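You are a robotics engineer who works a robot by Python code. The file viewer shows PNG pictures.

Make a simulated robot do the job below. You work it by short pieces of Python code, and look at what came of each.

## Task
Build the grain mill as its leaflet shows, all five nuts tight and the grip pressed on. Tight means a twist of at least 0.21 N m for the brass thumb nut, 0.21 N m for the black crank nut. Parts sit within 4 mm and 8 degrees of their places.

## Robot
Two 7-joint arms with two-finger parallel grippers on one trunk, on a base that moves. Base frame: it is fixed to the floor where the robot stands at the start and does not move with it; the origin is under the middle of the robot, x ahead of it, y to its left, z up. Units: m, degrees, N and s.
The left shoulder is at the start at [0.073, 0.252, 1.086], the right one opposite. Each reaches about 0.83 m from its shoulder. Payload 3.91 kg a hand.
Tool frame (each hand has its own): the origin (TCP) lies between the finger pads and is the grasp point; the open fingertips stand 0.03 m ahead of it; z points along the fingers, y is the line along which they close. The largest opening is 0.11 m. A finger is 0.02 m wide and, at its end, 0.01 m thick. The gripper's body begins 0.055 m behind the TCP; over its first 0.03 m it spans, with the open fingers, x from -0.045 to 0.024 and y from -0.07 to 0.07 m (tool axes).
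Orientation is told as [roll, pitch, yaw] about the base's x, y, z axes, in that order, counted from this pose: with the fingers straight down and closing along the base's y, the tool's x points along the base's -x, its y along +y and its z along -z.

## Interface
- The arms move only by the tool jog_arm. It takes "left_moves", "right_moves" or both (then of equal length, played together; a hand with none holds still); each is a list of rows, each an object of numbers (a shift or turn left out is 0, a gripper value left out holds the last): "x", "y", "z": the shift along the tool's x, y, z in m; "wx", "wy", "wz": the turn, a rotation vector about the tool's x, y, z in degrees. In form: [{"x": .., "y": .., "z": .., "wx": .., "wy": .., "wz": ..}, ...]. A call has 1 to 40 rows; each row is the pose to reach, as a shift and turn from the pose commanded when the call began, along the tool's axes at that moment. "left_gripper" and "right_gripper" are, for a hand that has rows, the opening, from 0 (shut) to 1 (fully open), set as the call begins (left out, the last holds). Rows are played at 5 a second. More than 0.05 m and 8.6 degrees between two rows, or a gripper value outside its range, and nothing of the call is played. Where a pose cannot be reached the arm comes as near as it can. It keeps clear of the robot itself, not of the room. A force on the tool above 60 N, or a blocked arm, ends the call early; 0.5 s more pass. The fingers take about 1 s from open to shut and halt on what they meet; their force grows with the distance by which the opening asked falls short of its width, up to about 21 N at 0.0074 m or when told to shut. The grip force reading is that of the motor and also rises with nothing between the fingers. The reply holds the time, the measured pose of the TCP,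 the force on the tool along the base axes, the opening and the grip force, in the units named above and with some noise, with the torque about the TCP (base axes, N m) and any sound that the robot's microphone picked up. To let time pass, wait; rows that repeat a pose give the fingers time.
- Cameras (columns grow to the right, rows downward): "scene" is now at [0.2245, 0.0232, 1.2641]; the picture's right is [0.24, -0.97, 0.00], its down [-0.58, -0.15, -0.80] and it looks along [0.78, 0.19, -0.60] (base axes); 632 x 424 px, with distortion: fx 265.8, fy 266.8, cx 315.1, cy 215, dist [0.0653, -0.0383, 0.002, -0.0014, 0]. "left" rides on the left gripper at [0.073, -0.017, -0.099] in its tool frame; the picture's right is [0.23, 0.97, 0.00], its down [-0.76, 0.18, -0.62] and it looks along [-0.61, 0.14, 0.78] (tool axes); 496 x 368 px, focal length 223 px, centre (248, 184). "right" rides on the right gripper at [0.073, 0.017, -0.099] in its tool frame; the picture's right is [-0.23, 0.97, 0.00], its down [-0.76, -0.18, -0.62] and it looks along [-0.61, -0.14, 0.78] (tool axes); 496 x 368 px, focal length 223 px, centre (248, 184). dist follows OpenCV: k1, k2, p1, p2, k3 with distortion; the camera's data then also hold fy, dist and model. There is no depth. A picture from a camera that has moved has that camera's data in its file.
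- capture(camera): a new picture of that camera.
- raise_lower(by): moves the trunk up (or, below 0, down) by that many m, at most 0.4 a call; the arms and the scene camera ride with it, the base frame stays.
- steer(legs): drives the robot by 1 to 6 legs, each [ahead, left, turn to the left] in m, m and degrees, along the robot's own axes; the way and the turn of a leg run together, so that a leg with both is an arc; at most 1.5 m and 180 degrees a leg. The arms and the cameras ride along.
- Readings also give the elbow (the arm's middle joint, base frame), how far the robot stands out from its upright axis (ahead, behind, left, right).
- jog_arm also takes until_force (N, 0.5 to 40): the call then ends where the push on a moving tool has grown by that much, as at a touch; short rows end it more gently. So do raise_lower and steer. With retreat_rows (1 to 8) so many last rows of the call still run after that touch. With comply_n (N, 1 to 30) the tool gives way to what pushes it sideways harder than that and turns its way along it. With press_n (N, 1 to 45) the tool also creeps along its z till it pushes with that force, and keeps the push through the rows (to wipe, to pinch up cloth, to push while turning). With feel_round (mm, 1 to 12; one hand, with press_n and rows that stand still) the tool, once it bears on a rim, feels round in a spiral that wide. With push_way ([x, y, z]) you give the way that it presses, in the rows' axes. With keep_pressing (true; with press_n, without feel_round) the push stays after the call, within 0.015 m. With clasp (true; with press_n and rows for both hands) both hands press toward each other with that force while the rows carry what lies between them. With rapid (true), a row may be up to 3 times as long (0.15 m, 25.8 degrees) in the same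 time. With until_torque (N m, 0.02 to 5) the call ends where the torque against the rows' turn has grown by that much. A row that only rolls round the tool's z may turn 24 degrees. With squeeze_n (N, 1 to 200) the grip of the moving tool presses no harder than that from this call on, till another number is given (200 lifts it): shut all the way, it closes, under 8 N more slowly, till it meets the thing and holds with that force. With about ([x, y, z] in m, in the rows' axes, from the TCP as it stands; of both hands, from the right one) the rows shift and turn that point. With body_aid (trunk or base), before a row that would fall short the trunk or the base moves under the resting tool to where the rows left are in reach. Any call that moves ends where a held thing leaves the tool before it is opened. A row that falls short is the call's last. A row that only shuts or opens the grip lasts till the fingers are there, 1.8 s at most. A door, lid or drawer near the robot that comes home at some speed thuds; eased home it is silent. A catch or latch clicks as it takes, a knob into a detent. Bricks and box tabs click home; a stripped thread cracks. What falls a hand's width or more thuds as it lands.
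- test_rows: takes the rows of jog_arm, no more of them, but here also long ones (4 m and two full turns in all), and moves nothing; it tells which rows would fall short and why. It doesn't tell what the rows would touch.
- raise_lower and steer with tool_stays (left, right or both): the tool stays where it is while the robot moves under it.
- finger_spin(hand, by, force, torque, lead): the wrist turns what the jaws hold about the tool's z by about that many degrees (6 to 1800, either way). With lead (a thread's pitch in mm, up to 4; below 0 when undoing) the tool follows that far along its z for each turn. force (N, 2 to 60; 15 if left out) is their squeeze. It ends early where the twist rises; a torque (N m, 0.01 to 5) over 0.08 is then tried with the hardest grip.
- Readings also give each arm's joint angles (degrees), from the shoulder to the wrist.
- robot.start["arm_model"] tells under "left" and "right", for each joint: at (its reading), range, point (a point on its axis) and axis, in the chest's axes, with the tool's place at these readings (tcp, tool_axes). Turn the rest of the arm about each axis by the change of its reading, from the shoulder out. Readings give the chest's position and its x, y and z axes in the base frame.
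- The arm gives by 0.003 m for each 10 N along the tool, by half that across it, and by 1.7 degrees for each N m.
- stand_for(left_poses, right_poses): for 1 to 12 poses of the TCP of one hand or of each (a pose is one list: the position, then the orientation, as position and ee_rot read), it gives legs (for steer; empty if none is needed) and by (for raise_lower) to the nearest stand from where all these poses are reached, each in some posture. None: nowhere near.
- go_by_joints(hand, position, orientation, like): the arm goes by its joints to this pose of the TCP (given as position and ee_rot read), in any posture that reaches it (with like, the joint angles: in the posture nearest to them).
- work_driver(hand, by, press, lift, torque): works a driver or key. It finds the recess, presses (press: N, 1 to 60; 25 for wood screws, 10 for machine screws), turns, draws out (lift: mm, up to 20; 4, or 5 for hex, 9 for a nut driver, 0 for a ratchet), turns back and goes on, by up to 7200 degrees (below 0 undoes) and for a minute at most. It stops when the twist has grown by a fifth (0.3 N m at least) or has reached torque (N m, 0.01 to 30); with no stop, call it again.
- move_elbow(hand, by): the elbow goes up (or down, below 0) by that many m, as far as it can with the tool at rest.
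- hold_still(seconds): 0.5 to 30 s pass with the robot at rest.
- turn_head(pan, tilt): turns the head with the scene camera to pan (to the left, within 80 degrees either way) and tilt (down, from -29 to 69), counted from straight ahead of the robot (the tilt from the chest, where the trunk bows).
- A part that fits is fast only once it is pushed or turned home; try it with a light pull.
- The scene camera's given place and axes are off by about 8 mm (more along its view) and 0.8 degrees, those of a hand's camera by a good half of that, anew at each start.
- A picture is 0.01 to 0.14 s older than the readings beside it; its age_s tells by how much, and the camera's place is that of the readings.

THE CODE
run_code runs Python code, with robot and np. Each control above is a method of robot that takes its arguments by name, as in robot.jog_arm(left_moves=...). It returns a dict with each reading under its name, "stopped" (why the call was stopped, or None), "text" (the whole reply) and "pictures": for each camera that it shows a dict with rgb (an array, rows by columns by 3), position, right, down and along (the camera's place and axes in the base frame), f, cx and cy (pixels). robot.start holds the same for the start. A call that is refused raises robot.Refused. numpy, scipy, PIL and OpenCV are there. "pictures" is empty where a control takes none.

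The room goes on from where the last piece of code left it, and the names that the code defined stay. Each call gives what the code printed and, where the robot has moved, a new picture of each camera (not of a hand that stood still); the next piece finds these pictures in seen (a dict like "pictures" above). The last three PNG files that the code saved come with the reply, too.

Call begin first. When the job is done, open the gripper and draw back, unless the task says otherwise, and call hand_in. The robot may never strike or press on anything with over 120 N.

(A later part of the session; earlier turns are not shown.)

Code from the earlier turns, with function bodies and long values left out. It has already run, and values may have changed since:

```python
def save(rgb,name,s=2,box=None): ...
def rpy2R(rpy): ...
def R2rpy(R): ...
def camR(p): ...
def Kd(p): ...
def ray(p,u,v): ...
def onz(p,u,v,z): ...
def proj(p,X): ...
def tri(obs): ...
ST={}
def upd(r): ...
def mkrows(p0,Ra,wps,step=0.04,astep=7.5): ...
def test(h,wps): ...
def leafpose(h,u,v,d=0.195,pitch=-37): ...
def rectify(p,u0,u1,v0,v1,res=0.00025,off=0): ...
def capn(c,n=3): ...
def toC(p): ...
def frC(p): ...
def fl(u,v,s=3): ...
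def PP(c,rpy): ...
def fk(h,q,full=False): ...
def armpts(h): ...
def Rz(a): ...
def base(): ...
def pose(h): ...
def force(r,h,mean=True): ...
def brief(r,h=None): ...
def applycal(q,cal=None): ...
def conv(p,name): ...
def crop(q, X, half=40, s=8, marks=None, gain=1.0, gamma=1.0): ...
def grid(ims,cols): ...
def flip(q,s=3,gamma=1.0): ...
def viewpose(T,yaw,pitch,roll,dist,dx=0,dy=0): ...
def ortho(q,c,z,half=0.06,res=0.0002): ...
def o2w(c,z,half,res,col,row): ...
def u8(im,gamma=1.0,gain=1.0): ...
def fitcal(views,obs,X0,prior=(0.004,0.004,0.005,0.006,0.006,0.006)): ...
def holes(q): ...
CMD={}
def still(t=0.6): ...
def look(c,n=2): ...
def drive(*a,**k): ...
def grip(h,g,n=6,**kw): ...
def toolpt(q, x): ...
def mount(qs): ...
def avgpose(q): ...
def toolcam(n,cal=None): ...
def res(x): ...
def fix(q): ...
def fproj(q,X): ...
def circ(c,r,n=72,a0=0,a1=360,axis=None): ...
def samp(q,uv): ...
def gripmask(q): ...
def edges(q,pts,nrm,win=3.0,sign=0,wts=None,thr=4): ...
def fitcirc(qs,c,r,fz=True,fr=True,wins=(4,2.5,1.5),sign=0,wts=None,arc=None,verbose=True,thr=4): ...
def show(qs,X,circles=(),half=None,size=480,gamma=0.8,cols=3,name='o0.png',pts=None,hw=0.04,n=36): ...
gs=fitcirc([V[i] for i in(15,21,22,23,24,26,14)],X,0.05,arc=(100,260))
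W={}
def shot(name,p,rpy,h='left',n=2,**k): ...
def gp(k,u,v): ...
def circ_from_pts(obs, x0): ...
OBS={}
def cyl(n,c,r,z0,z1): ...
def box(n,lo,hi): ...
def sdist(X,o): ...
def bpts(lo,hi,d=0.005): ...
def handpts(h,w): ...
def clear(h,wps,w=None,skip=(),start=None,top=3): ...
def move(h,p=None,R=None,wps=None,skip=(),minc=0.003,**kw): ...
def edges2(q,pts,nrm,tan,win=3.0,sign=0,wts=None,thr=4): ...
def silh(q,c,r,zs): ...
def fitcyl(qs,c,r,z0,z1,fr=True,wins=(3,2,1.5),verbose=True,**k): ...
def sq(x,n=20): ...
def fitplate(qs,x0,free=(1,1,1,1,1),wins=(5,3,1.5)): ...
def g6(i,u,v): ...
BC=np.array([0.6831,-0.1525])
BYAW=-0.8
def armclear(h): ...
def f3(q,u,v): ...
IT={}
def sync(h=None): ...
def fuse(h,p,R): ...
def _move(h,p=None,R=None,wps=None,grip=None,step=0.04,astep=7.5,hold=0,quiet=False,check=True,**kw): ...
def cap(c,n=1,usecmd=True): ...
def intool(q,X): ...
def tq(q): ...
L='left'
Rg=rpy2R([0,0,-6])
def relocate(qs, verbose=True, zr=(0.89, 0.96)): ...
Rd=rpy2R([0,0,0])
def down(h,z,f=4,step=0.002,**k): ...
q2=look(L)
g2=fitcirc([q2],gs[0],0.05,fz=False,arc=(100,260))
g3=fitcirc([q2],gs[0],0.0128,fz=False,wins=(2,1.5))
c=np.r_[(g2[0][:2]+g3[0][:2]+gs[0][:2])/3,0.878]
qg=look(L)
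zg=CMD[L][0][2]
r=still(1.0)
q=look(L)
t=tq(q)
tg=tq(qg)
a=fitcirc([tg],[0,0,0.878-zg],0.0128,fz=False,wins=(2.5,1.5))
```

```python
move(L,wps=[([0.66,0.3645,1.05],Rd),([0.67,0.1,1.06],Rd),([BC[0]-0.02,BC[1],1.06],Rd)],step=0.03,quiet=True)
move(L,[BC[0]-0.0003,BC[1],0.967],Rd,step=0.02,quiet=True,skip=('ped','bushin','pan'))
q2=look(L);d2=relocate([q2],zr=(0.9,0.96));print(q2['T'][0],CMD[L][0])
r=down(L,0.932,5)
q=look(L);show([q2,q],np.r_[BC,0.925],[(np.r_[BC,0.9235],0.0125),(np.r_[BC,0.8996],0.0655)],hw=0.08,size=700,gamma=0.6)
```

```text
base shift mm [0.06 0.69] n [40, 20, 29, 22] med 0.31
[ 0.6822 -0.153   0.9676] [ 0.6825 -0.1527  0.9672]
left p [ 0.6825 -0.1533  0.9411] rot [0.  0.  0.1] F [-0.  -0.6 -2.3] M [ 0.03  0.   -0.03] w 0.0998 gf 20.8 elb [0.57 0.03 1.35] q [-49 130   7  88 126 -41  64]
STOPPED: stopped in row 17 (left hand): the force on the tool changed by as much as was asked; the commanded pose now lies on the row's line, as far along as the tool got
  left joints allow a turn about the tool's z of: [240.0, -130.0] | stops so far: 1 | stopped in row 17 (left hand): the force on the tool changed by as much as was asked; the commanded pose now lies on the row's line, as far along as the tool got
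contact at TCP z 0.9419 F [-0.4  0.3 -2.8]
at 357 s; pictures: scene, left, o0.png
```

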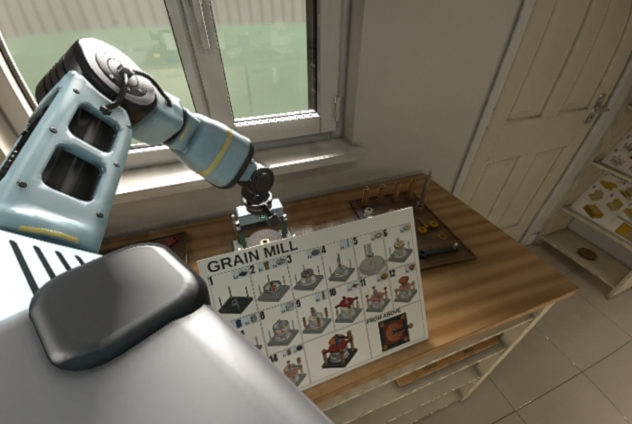

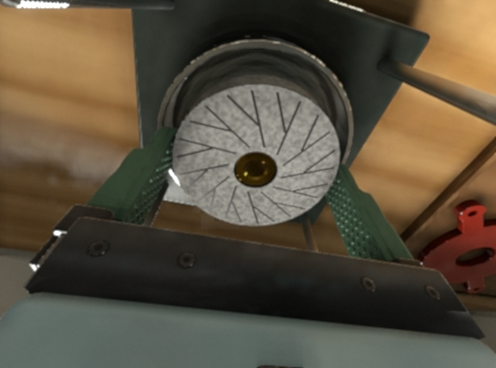

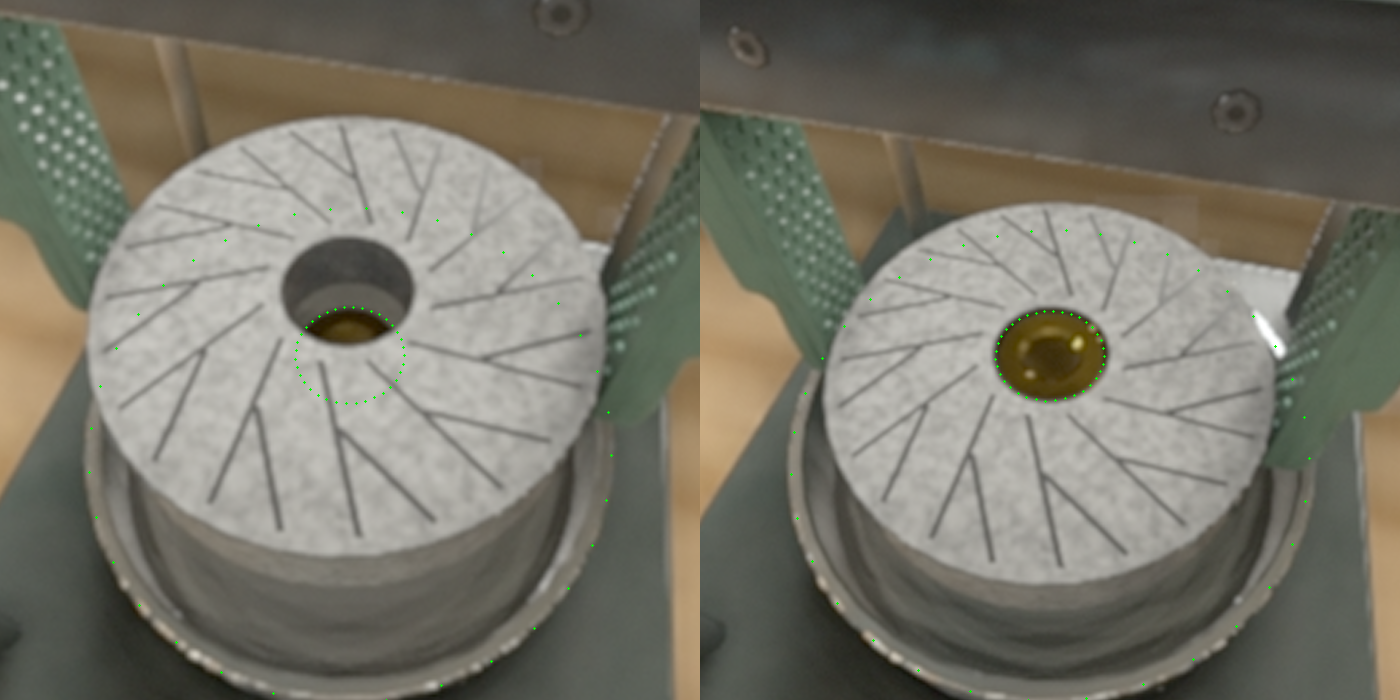

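```python
grip(L,1.0,n=4)
move(L,[BC[0],BC[1],1.05],Rd,skip='all',quiet=True)
cyl('bed',BC,0.05,0.9,0.926)
q=look(L);bs=fitcirc([q],np.r_[BC,0.925],0.05,fr=False,wins=(2,1.5))
def travel(Y,X=0.03,head=-60,R=None):
    p=CMD[L][0];x,y,a=base()
    move(L,wps=[([p[0],p[1],max(p[2],1.12)],CMD[L][1]),([0.65,min(max(p[1],y-0.12),y+0.2),1.22],CMD[L][1] if R is None else R)],quiet=True,step=0.03)
    ac=armclear(L);assert toC(ST['left_elbow'])[2]>1.24,ac
    R_=CMD[L][1];r=drive(X,Y,head);return r
travel(-0.74)
brief(still(),L)
S0=IT['shafttop']
grip(L,0.5)
shot('s0',[S0[0]-0.05,S0[1],1.06],[0,-10,0],n=3);print(armclear(L))
shot('s1',[S0[0],S0[1]+0.05,1.06],[0,-10,-90],n=3);print(armclear(L))
shot('s2',[S0[0],S0[1],1.065],[0,0,-45],n=3);print(armclear(L))
sv=[W['s%d'%i] for i in range(3)]
show(sv,S0-[0,0,0.012],[(S0,0.004)],hw=0.025,size=480,gamma=0.6,n=8)
show(sv+[W['u0']],IT['collar'],[(IT['collar'],0.012)],hw=0.035,size=480,gamma=0.6,n=12,name='o1.png',cols=2)
```

```text
circle [ 0.6827 -0.1522  0.9263] D 0.1 n [60] med 0.1
base [  0.0219  -0.7413 -60.4   ] stopped None [0.465, 0.28, 0.568, 0.599] [0.1748, -0.7074, 1.2611]
['stops so far: 1']
left p [ 0.6447 -0.8472  1.2197] rot [-0.1  0.1 -0.2] F [-0.4  0.1 -0.1] M [-0.01  0.03  0.02] w 0.1101 gf 0.1 elb [ 0.5  -0.58  1.47] q [ -8 133   4  93 132 -75  66]
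  stops so far: 1
[0.21, 0.24, 0.213]
[0.159, 0.165, 0.16]
[0.151, 0.155, 0.166]
at 377 s; pictures: scene, right, left, o0.png, o1.png
```

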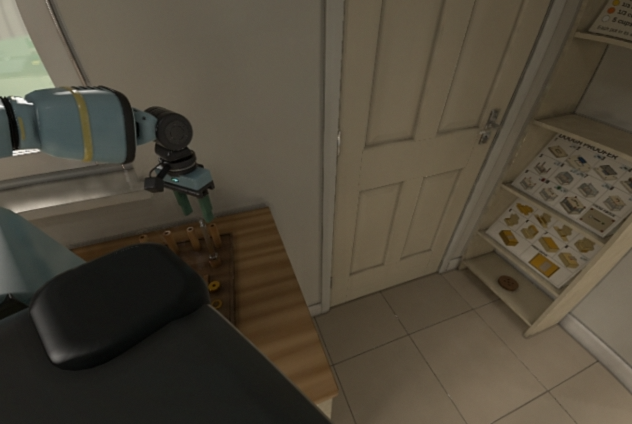

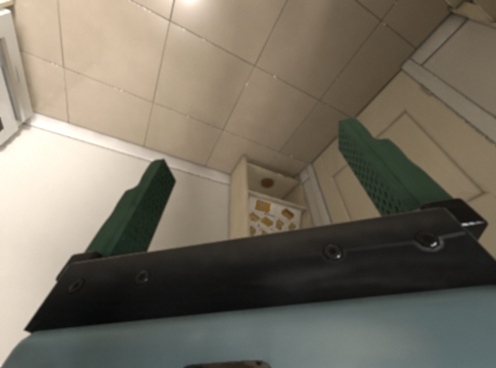

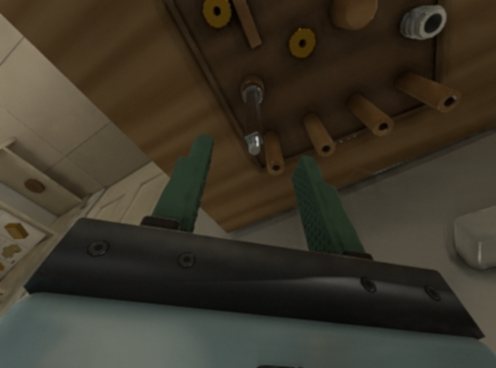

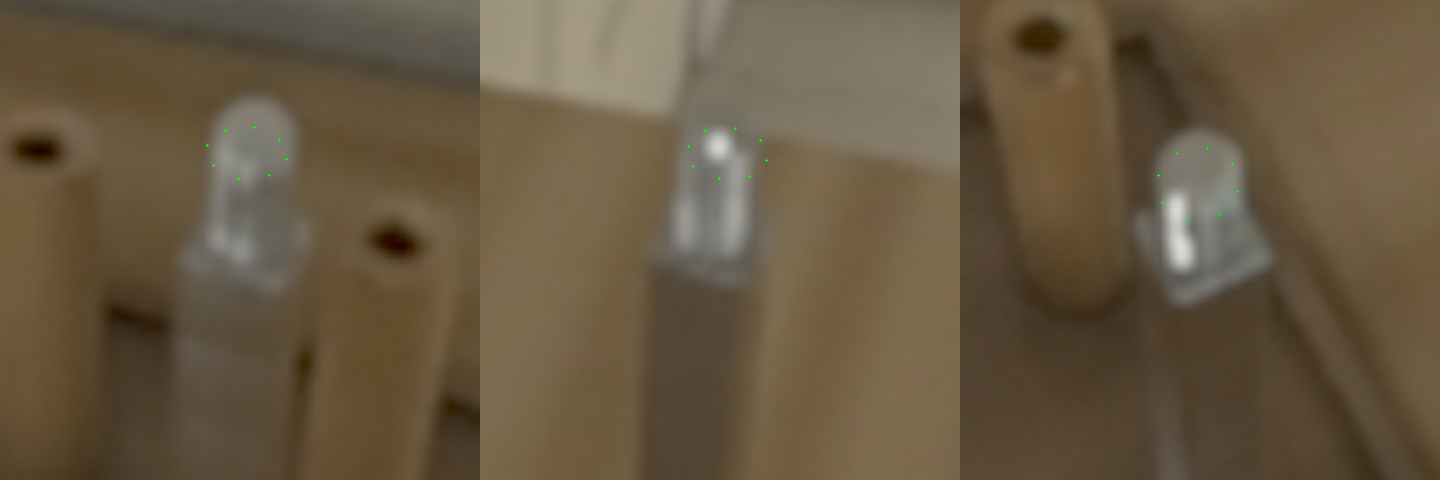

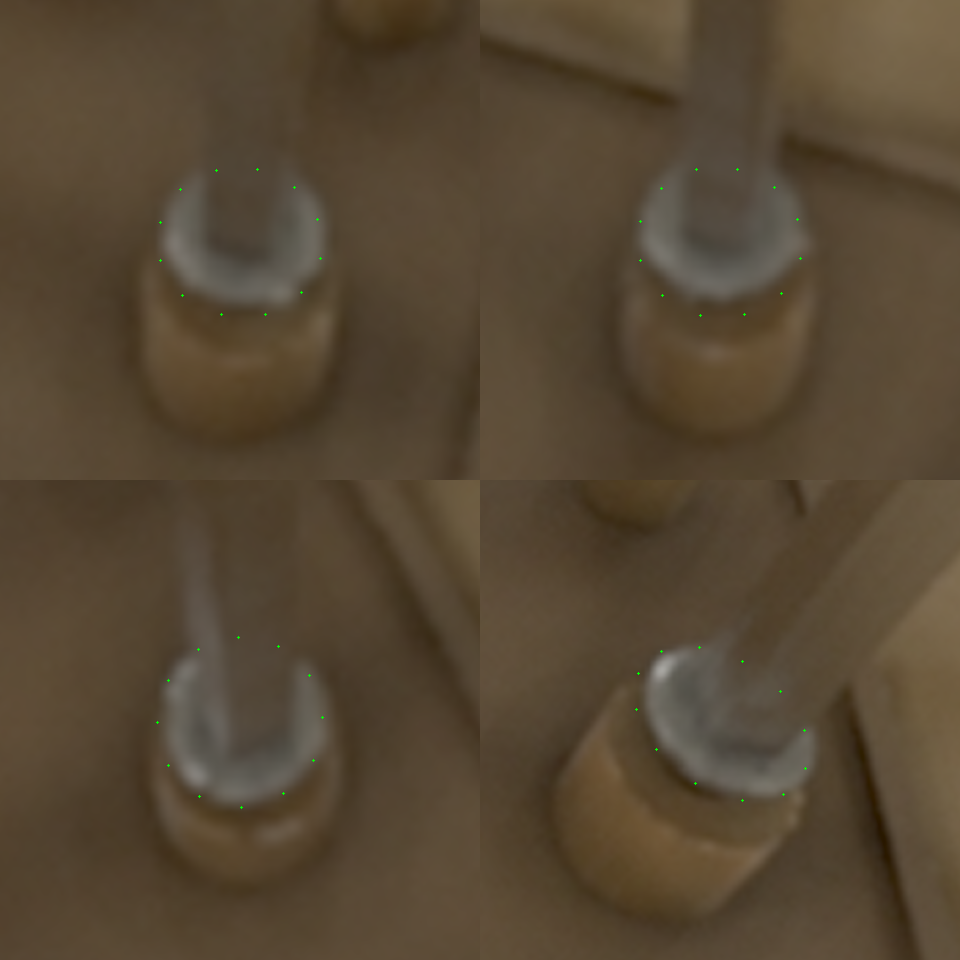

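```python
LAST={}
def show(qs,X,circles=(),half=None,size=480,gamma=0.8,cols=3,name='o0.png',pts=None,hw=0.04,n=36,gain=1.0):
    mk=[circ(c[0],c[1],n,axis=(c[2] if len(c)>2 else None)) for c in circles]+([np.atleast_2d(pts)] if pts is not None else [])
    mk=np.vstack(mk) if mk else None;ims=[];cols=min(cols,len(qs));rec=[]
    for q in qs:
        h=half or q['f']*hw/((np.array(X)-q['position'])@q['along'])
        ims.append(crop(q,X,h,size/(2*h)+1e-6,mk,gamma=gamma,gain=gain)[:size,:size]);rec.append((q,proj(q,X),h))
    LAST[name]=(rec,size,cols)
    save(grid(ims,cols),name,1)
def cp(x,y,name='o0.png'):
    rec,size,cols=LAST[name];i=int(x//size)+cols*int(y//size);q,uv,h=rec[i];a=np.array([x%size,y%size])
    sg=1 if q['name']=='scene' else -1
    return (q,*(uv+sg*((a+0.5)/(size/(2*h))-h)))
show(sv,S0-[0,0,0.012],hw=0.025,size=480,gamma=0.6,name='t.png')
tp,e=tri([cp(254,128,'t.png'),cp(722,125,'t.png'),cp(1199,165,'t.png')]);print('top',tp,e)
A_,e=tri([cp(178,262,'t.png'),cp(747,287,'t.png'),cp(1180,307,'t.png')]);print('corner',A_,e)
z=A_[2]
cs_=[onz(*cp(*a,'t.png'),z) for a in((178,262),(284,293),(310,220),(653,262),(747,287),(1137,215),(1180,307),(1273,260))]
print(np.array(cs_)-tp)
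for i,j in((0,1),(3,4),(6,7),(5,6)): d=cs_[j]-cs_[i];print(np.degrees(np.arctan2(d[1],d[0]))%90,np.linalg.norm(d))
col=fitcirc(sv+[W['u0'],W['u1']],IT['collar']+[0,0,0.002],0.012,wins=(2.5,1.5),sign=-1,wts=(0,0,1),arc=(50,310))
import os;os.remove('t.png')
```

```text
top [ 0.7062 -0.7046  1.0208] [array([-0.,  0.]), array([-0.3, -0.2]), array([0.1, 0.4])]
corner [ 0.7011 -0.6987  1.0053] [array([-0.1, -0.2]), array([-0.5, -0.2]), array([0.5, 0.6])]
[[-0.0048  0.0061 -0.0155]
 [-0.0064 -0.0054 -0.0155]
 [ 0.0051 -0.006  -0.0155]
 [ 0.0055  0.0049 -0.0155]
 [-0.0046  0.0059 -0.0155]
 [ 0.0057  0.0045 -0.0155]
 [-0.0057  0.0059 -0.0155]
 [-0.0063 -0.005  -0.0155]]
81.96164411704235 0.011557779962941857
84.38703316649855 0.010142861738470638
86.83241449244777 0.010872646489950434
82.73407686383345 0.01146244023616725
circle [ 0.7063 -0.7046  0.8949] D 0.0228 n [60, 60, 60, 57, 60] med 0.31
at 377 s; pictures: none, as the robot has not moved
```

```python
S0=np.array([0.7062,-0.7046])
grip(L,0.3)
move(L,[S0[0],S0[1],1.06],Rg,quiet=True)
move(L,[S0[0],S0[1],0.985],Rg,quiet=True,skip=('shaft',),step=0.015)
r=grip(L,0.0);brief(r,L);qg=look(L);zg=CMD[L][0][2]
r=move(L,CMD[L][0]+[0,0,0.05],skip='all',step=0.004,until_force=8)
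r=still(1);brief(r,L);q=look(L)
show([tq(qg),tq(q)],[0,0,-0.07],[([0,0,0.895-zg],0.011)],hw=0.05,size=700,gamma=0.6,n=12)
```

```text
left p [ 0.7042 -0.7047  0.9858] rot [ 0.2 -0.1 -5.8] F [0.2 0.  0. ] M [-0.03 -0.02  0.02] w 0.0109 gf 21.1 elb [ 0.54 -0.48  1.31] q [  9 100 -28  95  99 -64  55]
  left joints allow a turn about the tool's z of: [220.0, -120.0] | stops so far: 1
left p [ 0.7048 -0.7044  1.0355] rot [ 0.2 -0.1 -5.8] F [ 1.6  0.3 -2.5] M [ 0.01 -0.01 -0.03] w 0.0109 gf 20.7 elb [ 0.53 -0.48  1.34] q [ 15 107 -30  97 105 -66  53]
  left joints allow a turn about the tool's z of: [220.0, -150.0] | stops so far: 1
left p [ 0.7049 -0.7043  1.035 ] rot [ 0.2 -0.1 -5.8] F [ 0.1  0.2 -1.2] M [0.   0.   0.03] w 0.0109 gf 20.8 elb [ 0.53 -0.48  1.34] q [ 15 107 -30  97 105 -66  53]
  stops so far: 1
at 389 s; pictures: scene, left, o0.png
```

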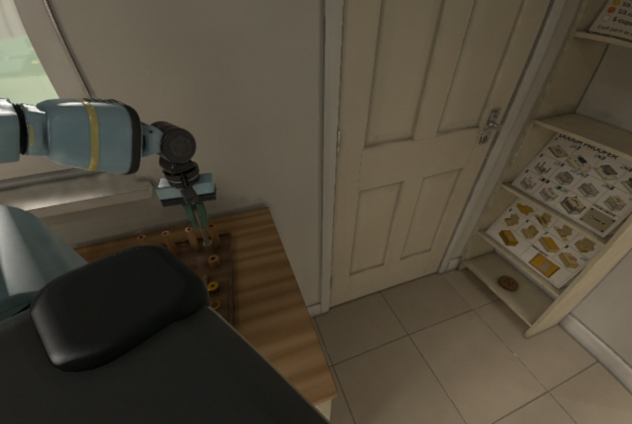

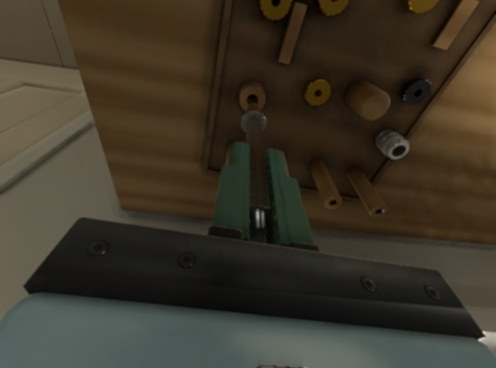

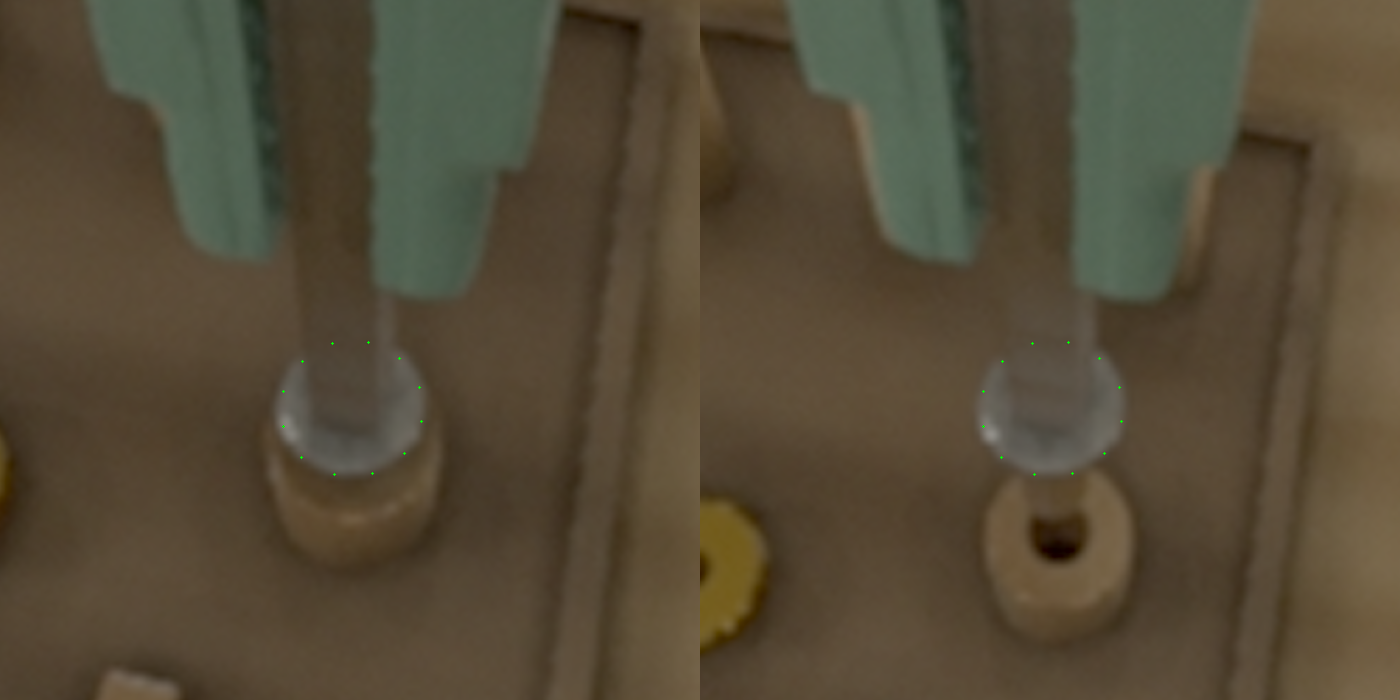

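```python
del OBS['shaft'];cyl('holder',S0,0.017,0.85,0.888)
sc=fitcirc([tq(q)],[0,0,0.895-zg],0.0114,fz=False,fr=False,wins=(2,1.5),sign=-1,wts=(0,0,1),arc=(50,310))
BC=np.array([0.6828,-0.1524]);Rb=rpy2R([0,0,BYAW])
travel(-0.05)
move(L,wps=[([0.66,-0.1,1.16],Rb),([BC[0]-0.02,BC[1],1.10],Rb)],quiet=True)
q=look(L);relocate([q])
move(L,[BC[0]-sc[0][0],BC[1]-sc[0][1],1.058],Rb,quiet=True,step=0.015)
q2=look(L);relocate([q2]);bs2=fitcirc([q2],bs[0],0.05,fr=False,fz=False,wins=(2,1.5));print(q2['T'][0],CMD[L][0])
show([q,q2],np.r_[BC,0.93],[(np.r_[BC,0.9235],0.0125)],hw=0.04,size=700,gamma=0.6)
```

```text
circle [ 0.0007  0.0003 -0.0902] D 0.0228 n [60] med 0.15
base [  0.0401  -0.059  -60.3   ] stopped None [0.416, 0.28, 0.624, 0.598] [0.0388, -0.034, 1.2611]
['stops so far: 1']
base shift mm [0.18 1.18] n [34, 34, 30, 2] med 0.43
base shift mm [0.37 0.52] n [30, 20, 30, 14] med 0.37
circle [ 0.6831 -0.153   0.9263] D 0.1 n [54] med 0.14
[ 0.6824 -0.1515  1.0586] [ 0.6823 -0.152   1.0583]
at 399 s; pictures: scene, right, left, o0.png
```

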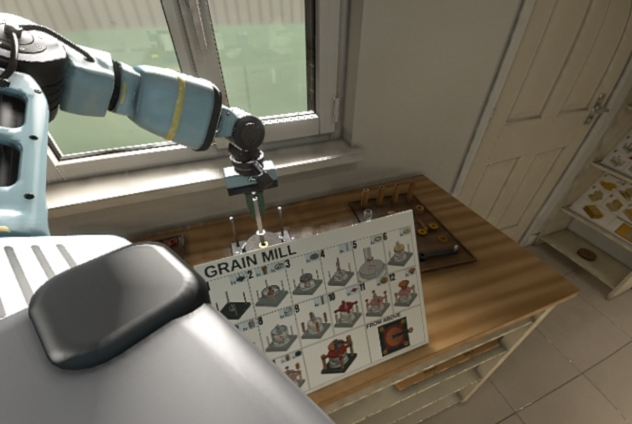

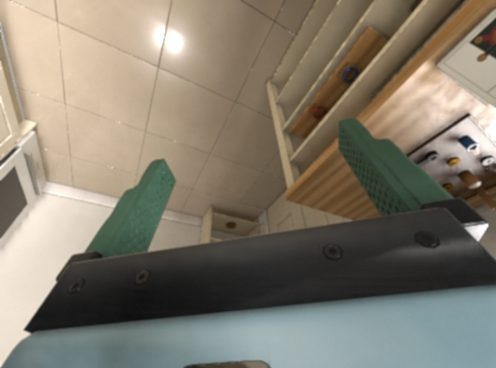

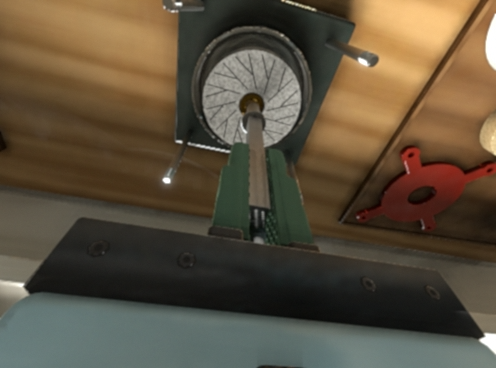

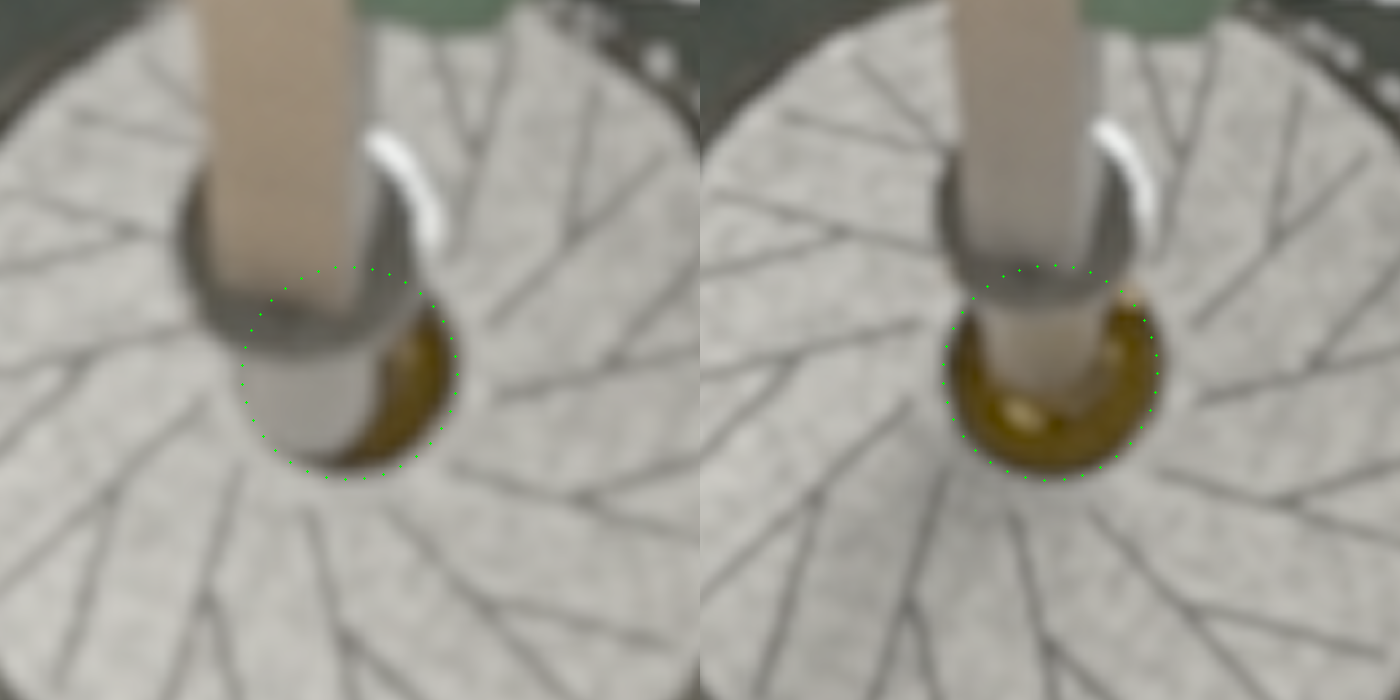

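```python
move(L,CMD[L][0]+[0,-0.0009,-0.002],quiet=True)
r=down(L,1.005,4)
q=look(L);show([q],np.r_[BC,0.93],[(np.r_[BC,0.9235],0.0125)],hw=0.04,size=700,gamma=0.6)
```

```text
left p [ 0.6813 -0.1531  1.0151] rot [-0.1  0.  -0.7] F [0.6 0.1 0.3] M [ 0.01 -0.02 -0.02] w 0.0109 gf 20.9 elb [0.57 0.08 1.37] q [-34 122   9  95 115 -54  70]
STOPPED: stopped in row 23 (left hand): the force on the tool changed by as much as was asked; the commanded pose now lies on the row's line, as far along as the tool got
  left joints allow a turn about the tool's z of: [240.0, -130.0] | stops so far: 1 | stopped in row 23 (left hand): the force on the tool changed by as much as was asked; the commanded pose now lies on the row's line, as far along as the tool got
contact at TCP z 1.0149 F [ 0.3 -0.1  0.6]
at 406 s; pictures: scene, left, o0.png
```

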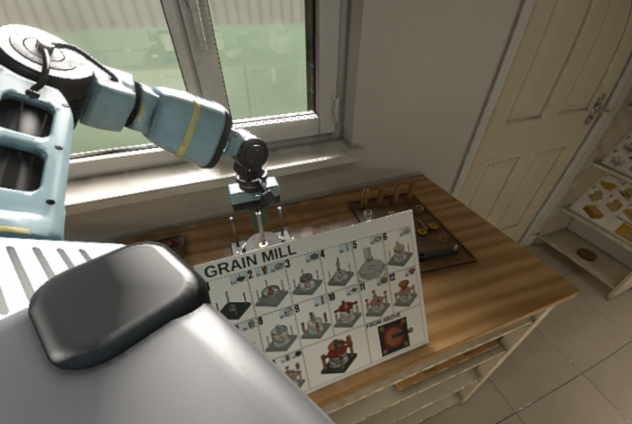

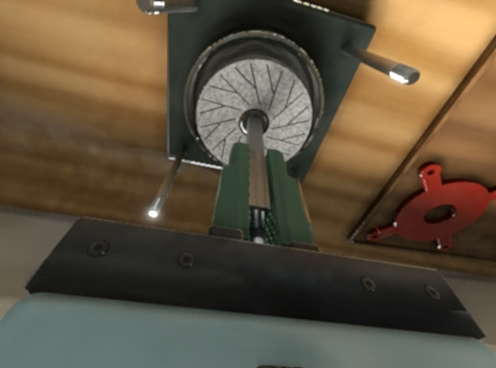

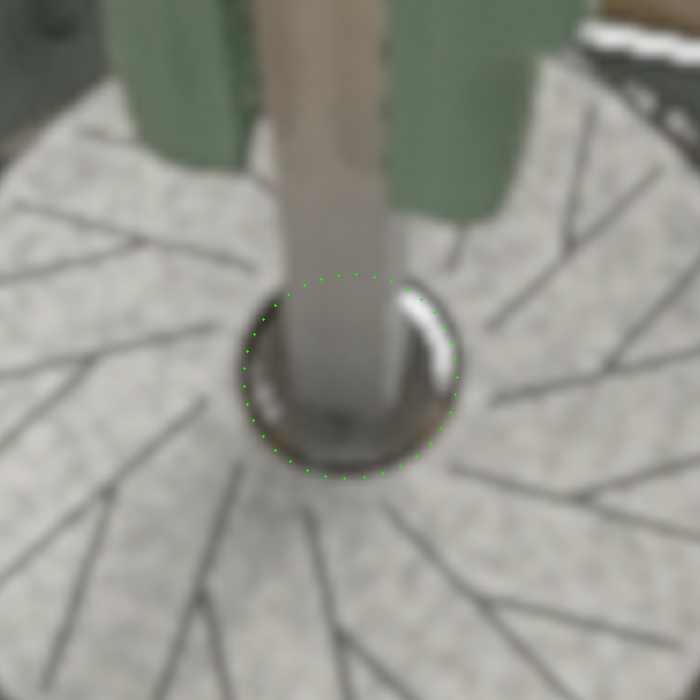

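```python
grip(L,0.4,n=4)
move(L,[BC[0],BC[1],1.095],Rb,skip='all',quiet=True,step=0.02)
cyl('shaft',BC,0.008,0.9,1.052)
h0=look(L,3);h1=shot('h1',[BC[0],BC[1]+0.02,1.095],[0,0,-90],n=3)
show([h0,h1],np.r_[BC,1.04],[(np.r_[BC,1.0508],0.004)],pts=[np.r_[BC,1.0353]+Rz(BYAW)@[a*0.0055,b*0.0055,0] for a in(1,-1) for b in(1,-1)],hw=0.02,size=500,gamma=0.6,n=8,name='o1.png')
travel(-0.74,R=Rd)
w0=IT['washer']
shot('w0',[w0[0]-0.01,w0[1],0.95],[0,0,0],n=3);print(armclear(L))
shot('w1',[w0[0],w0[1]+0.01,0.945],[0,0,-80],n=3);print(armclear(L))
wv=[W['w0'],W['w1']]
wo=fitcirc(wv,w0,0.013,wins=(3,1.5),sign=-1,wts=(0.5,0.5,-1));wi=fitcirc(wv,wo[0],0.008,wins=(2,1.5),sign=1,wts=(0.5,0.5,-1))
show(wv,wo[0],[wo,wi],hw=0.04,size=600,gamma=0.6,n=24)
```

```text
base [  0.03    -0.7331 -60.4   ] stopped None [0.431, 0.28, 0.598, 0.599] [0.1773, -0.7038, 1.2628]
['stops so far: 1']
[0.157, 0.165, 0.133]
[0.166, 0.177, 0.136]
circle [ 0.5715 -0.6938  0.8593] D 0.026 n [60, 60] med 0.17
circle [ 0.5717 -0.6938  0.8594] D 0.0156 n [60, 60] med 0.16
at 427 s; pictures: scene, right, left, o1.png, o0.png
```

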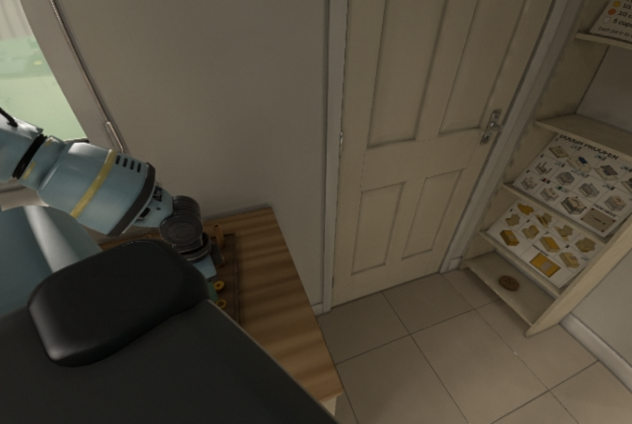

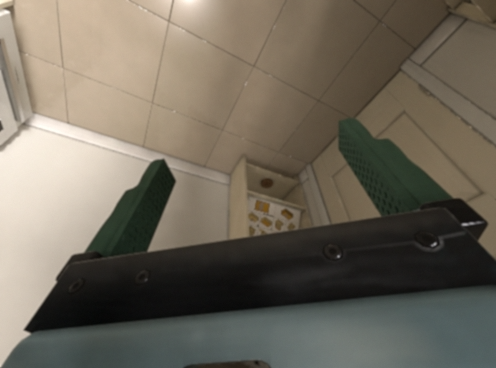

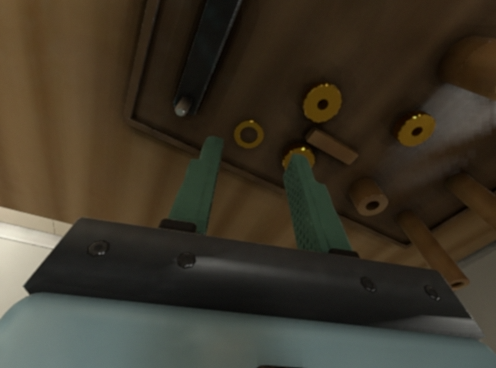

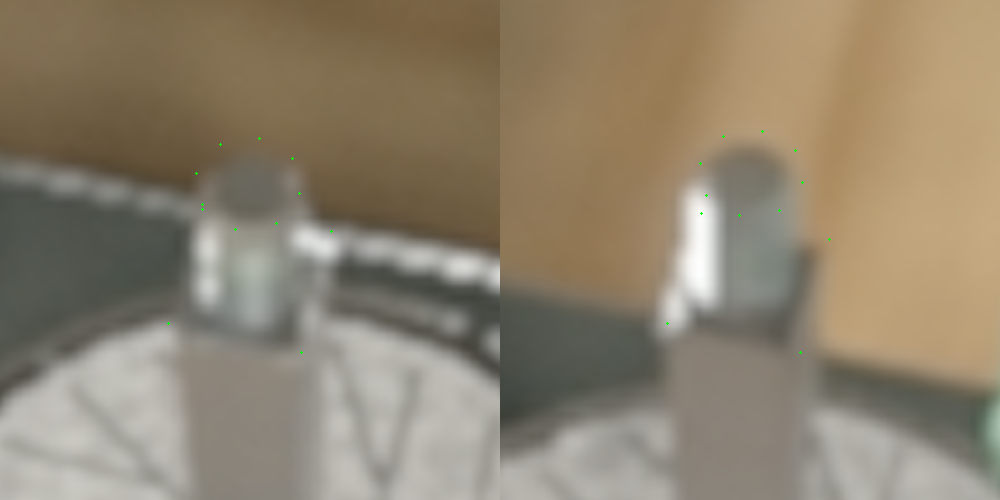

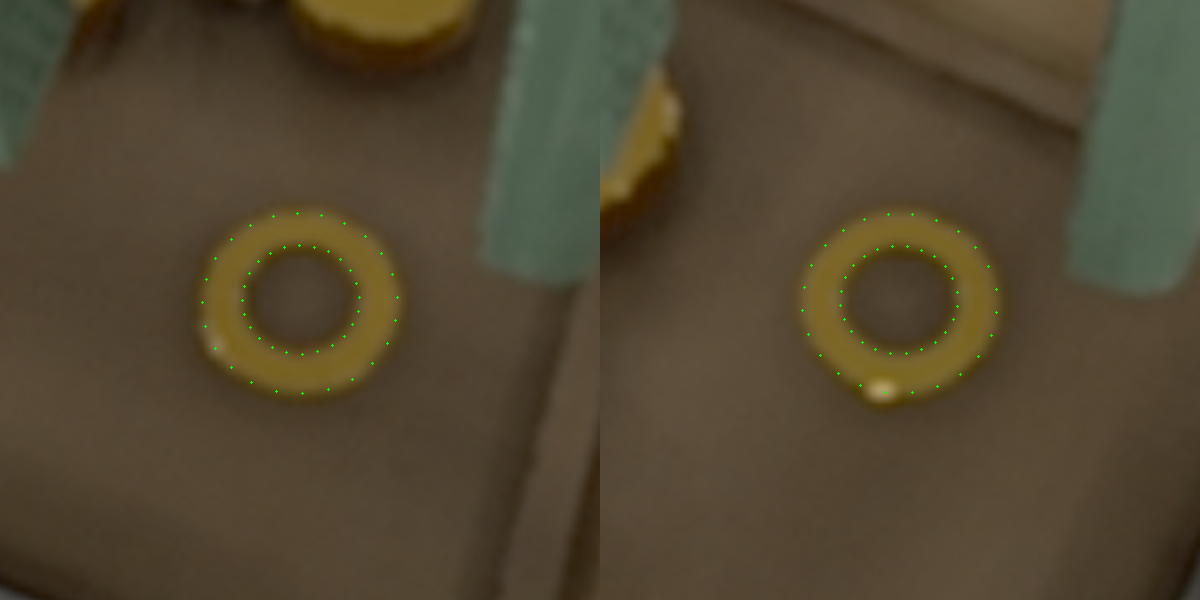

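```python
grip(L,0.32,n=4)
c=(wo[0]+wi[0])/2
move(L,[c[0],c[1],0.93],Rg,quiet=True)
move(L,[c[0],c[1],0.897],Rg,quiet=True,step=0.015)
r=down(L,0.880,3,step=0.001)
zt=CMD[L][0][2]
move(L,CMD[L][0]+[0,0,0.0002],skip='all',quiet=True)
r=grip(L,0.0,squeeze_n=12);brief(r,L);qg=look(L);zg=CMD[L][0][2]
move(L,CMD[L][0]+[0,0,0.03],skip='all',step=0.01,quiet=True);r=still(0.6);brief(r,L);q=look(L)
a=fitcirc([tq(q)],[0,0,0.8594-zg],0.0079,fz=False,wins=(2,1.5),sign=1,wts=(0.5,0.5,-1))
show([tq(qg),tq(q)],[0,0,-0.028],[a],hw=0.03,size=600,gamma=0.6,n=16)
```

```text
left p [ 0.5719 -0.6959  0.8903] rot [-0.1  0.1 -5.9] F [0.7 0.  0.4] M [ 0.01 -0.02  0.01] w 0.0348 gf 0.0 elb [ 0.55 -0.47  1.29] q [  2  99 -39 118  76 -47  85]
STOPPED: stopped in row 12 (left hand): the force on the tool changed by as much as was asked; the commanded pose now lies on the row's line, as far along as the tool got
  left joints allow a turn about the tool's z of: [260.0, -80.0] | stops so far: 1 | stopped in row 12 (left hand): the force on the tool changed by as much as was asked; the commanded pose now lies on the row's line, as far along as the tool got
contact at TCP z 0.8916 F [-0.4 -0.  -0. ]
left p [ 0.5714 -0.6943  0.8878] rot [-0.1 -0.4 -5.9] F [ 0.   0.1 -0. ] M [ 0.02 -0.03  0.01] w 0.0238 gf 12.1 elb [ 0.55 -0.47  1.3 ] q [  2  99 -40 118  74 -47  86]
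  left joints allow a turn about the tool's z of: [360.0, -80.0] | stops so far: 1
left p [ 0.5712 -0.6934  0.918 ] rot [-0.1 -0.4 -5.9] F [ 0.3  0.  -0.7] M [-0.03 -0.    0.02] w 0.0238 gf 12.9 elb [ 0.54 -0.48  1.33] q [  4 105 -40 121  79 -46  85]
  stops so far: 1
circle [ 0.0012  0.0005 -0.0317] D 0.0161 n [60] med 0.16
at 441 s; pictures: scene, left, o0.png
```

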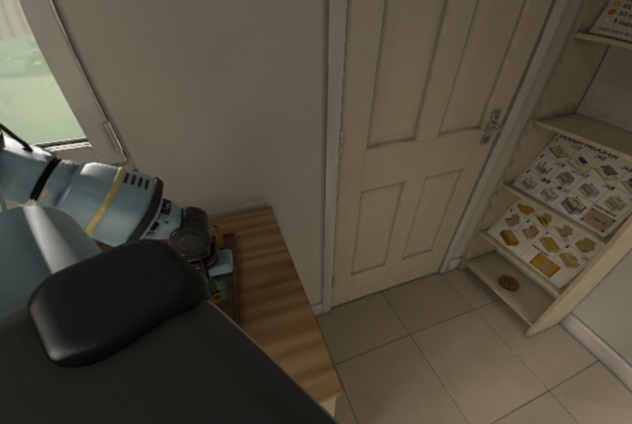

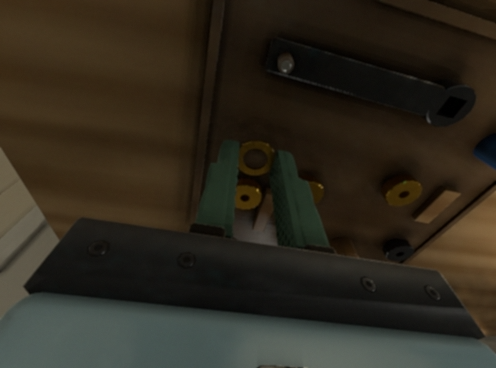

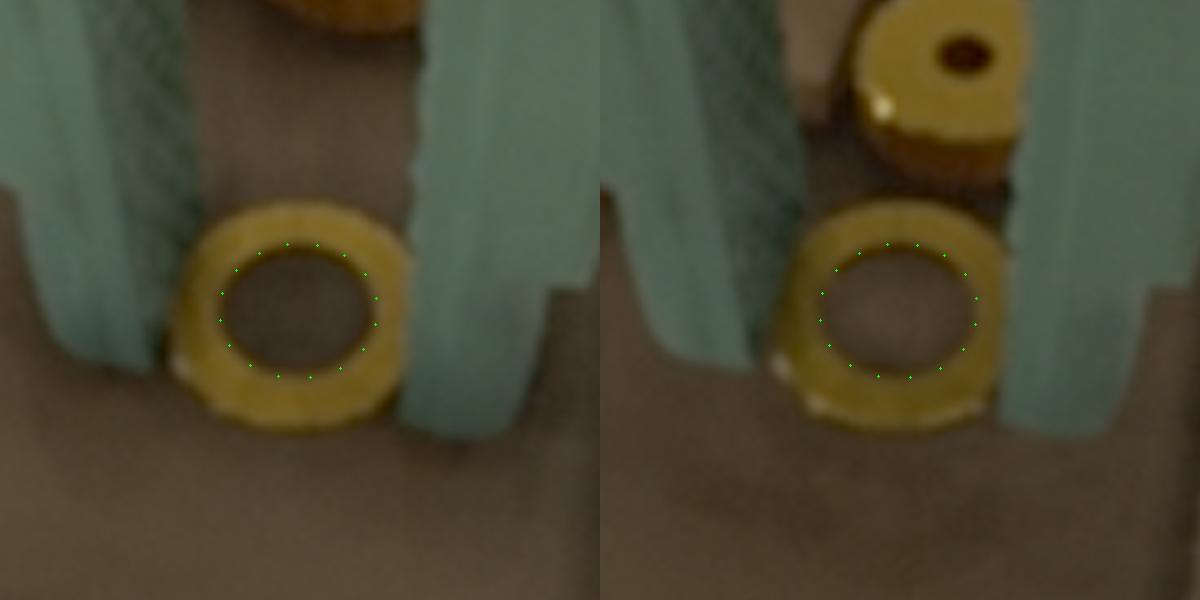

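```python
del OBS['washer']
wa=fitcirc([tq(q)],[0,0,-0.0285],0.0079,fz=False,wins=(3,1.5),sign=1,wts=(0.5,0.5,-1))
travel(-0.05)
move(L,wps=[([0.66,-0.1,1.16],Rb),([BC[0],BC[1],1.10],Rb)],quiet=True)
q=look(L);relocate([q])
move(L,[BC[0]-wa[0][0],BC[1]-wa[0][1],1.083],Rb,quiet=True,step=0.015,skip=('shaft',))
q1=look(L);bs2=fitcirc([q1],bs[0],0.05,fr=False,fz=False,wins=(2,1.5));print(q1['T'][0],CMD[L][0])
r=down(L,1.069,2.5,step=0.002)
q2=look(L)
show([q1,q2],np.r_[BC,1.045],[(np.r_[BC,1.0495],0.003)],pts=[np.r_[BC,1.0353]+Rz(BYAW)@[a*0.0055,b*0.0055,0] for a in(1,-1) for b in(1,-1)],hw=0.025,size=700,gamma=0.6,n=8)
```

```text
circle [-0.0008 -0.0001 -0.0285] D 0.0157 n [60] med 0.15
base [  0.0323  -0.0562 -60.5   ] stopped None [0.418, 0.28, 0.615, 0.599] [0.0297, -0.0352, 1.2641]
['stops so far: 1']
base shift mm [-0.02  0.92] n [30, 20, 18, 7] med 0.31
circle [ 0.6831 -0.1523  0.9263] D 0.1 n [59] med 0.13
[ 0.6832 -0.1515  1.0835] [ 0.6833 -0.1518  1.0833]
left p [ 0.6825 -0.1528  1.0701] rot [ 0.   0.1 -1. ] F [-0.4 -0.  -0.5] M [0.   0.01 0.02] w 0.0238 gf 12.1 elb [0.55 0.08 1.41] q [-28 126   5  92 124 -58  65]
  left joints allow a turn about the tool's z of: [240.0, -130.0] | stops so far: 1
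at 456 s; pictures: scene, right, left, o0.png
```

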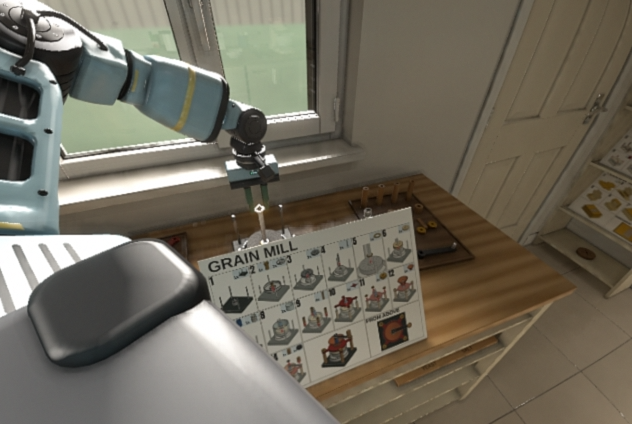

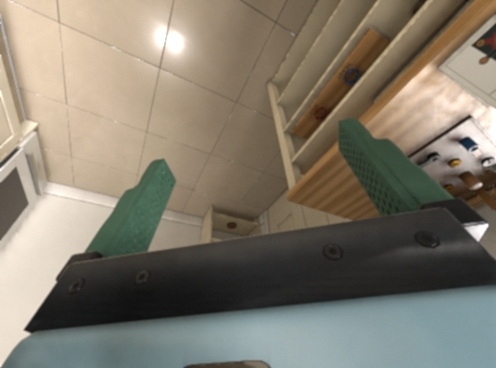

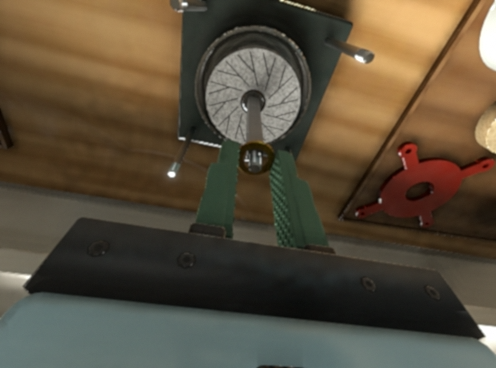

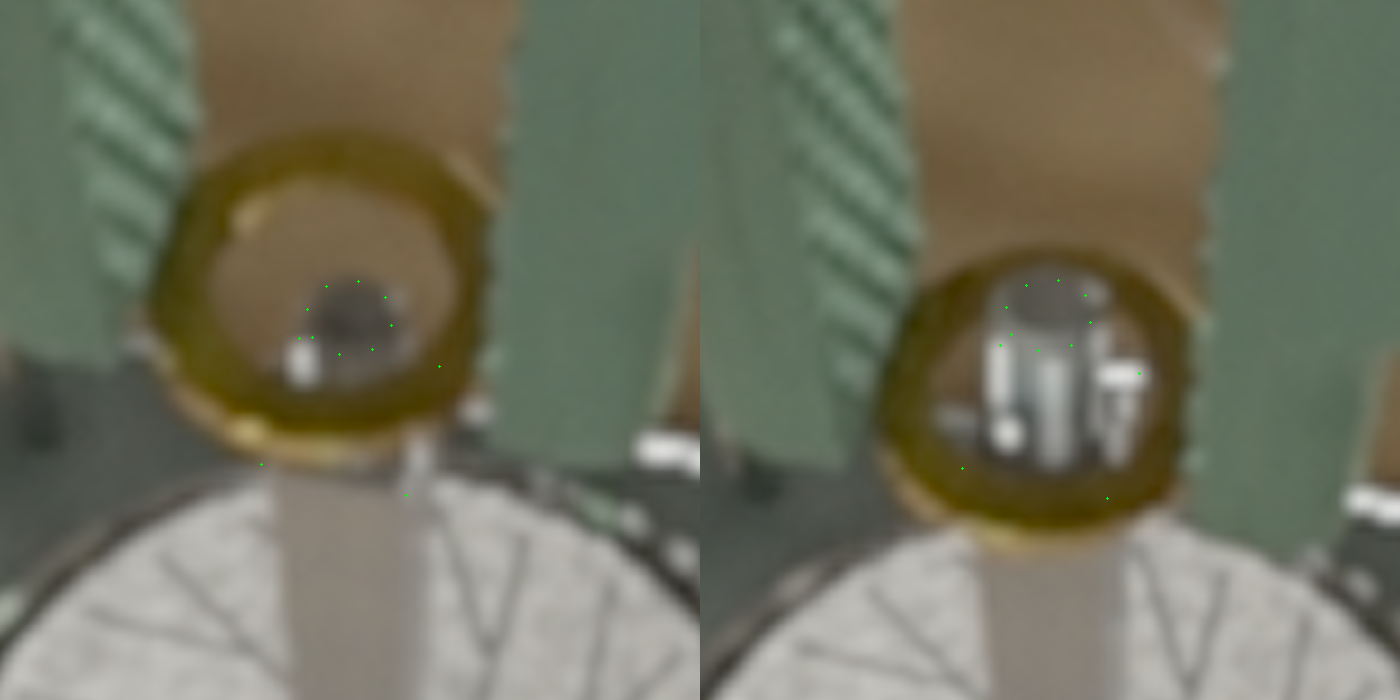

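```python
move(L,CMD[L][0]+[0.0002,-0.0006,-0.001],quiet=True,skip='all')
r=down(L,1.05,2.5,step=0.001)
if not r['stopped']: r=down(L,1.001,3,step=0.003)
q2=look(L)
show([q2],CMD[L][0]-[0,0,0.03],hw=0.04,size=700,gamma=0.6,n=8)
```

```text
left p [ 0.6825 -0.1535  1.0497] rot [ 0.   0.1 -1. ] F [-0.7 -1.   0.1] M [-0.01  0.01  0.  ] w 0.0238 gf 12.3 elb [0.55 0.08 1.4 ] q [-31 126   5  92 123 -56  65]
  left joints allow a turn about the tool's z of: [240.0, -130.0] | stops so far: 1
left p [ 0.6829 -0.1529  1.0007] rot [ 0.   0.1 -1. ] F [ 1.1 -0.7  0.4] M [ 0.01 -0.    0.01] w 0.0238 gf 11.8 elb [0.56 0.06 1.38] q [-40 126   7  91 122 -49  65]
  left joints allow a turn about the tool's z of: [240.0, -130.0] | stops so far: 1
at 466 s; pictures: scene, left, o0.png
```

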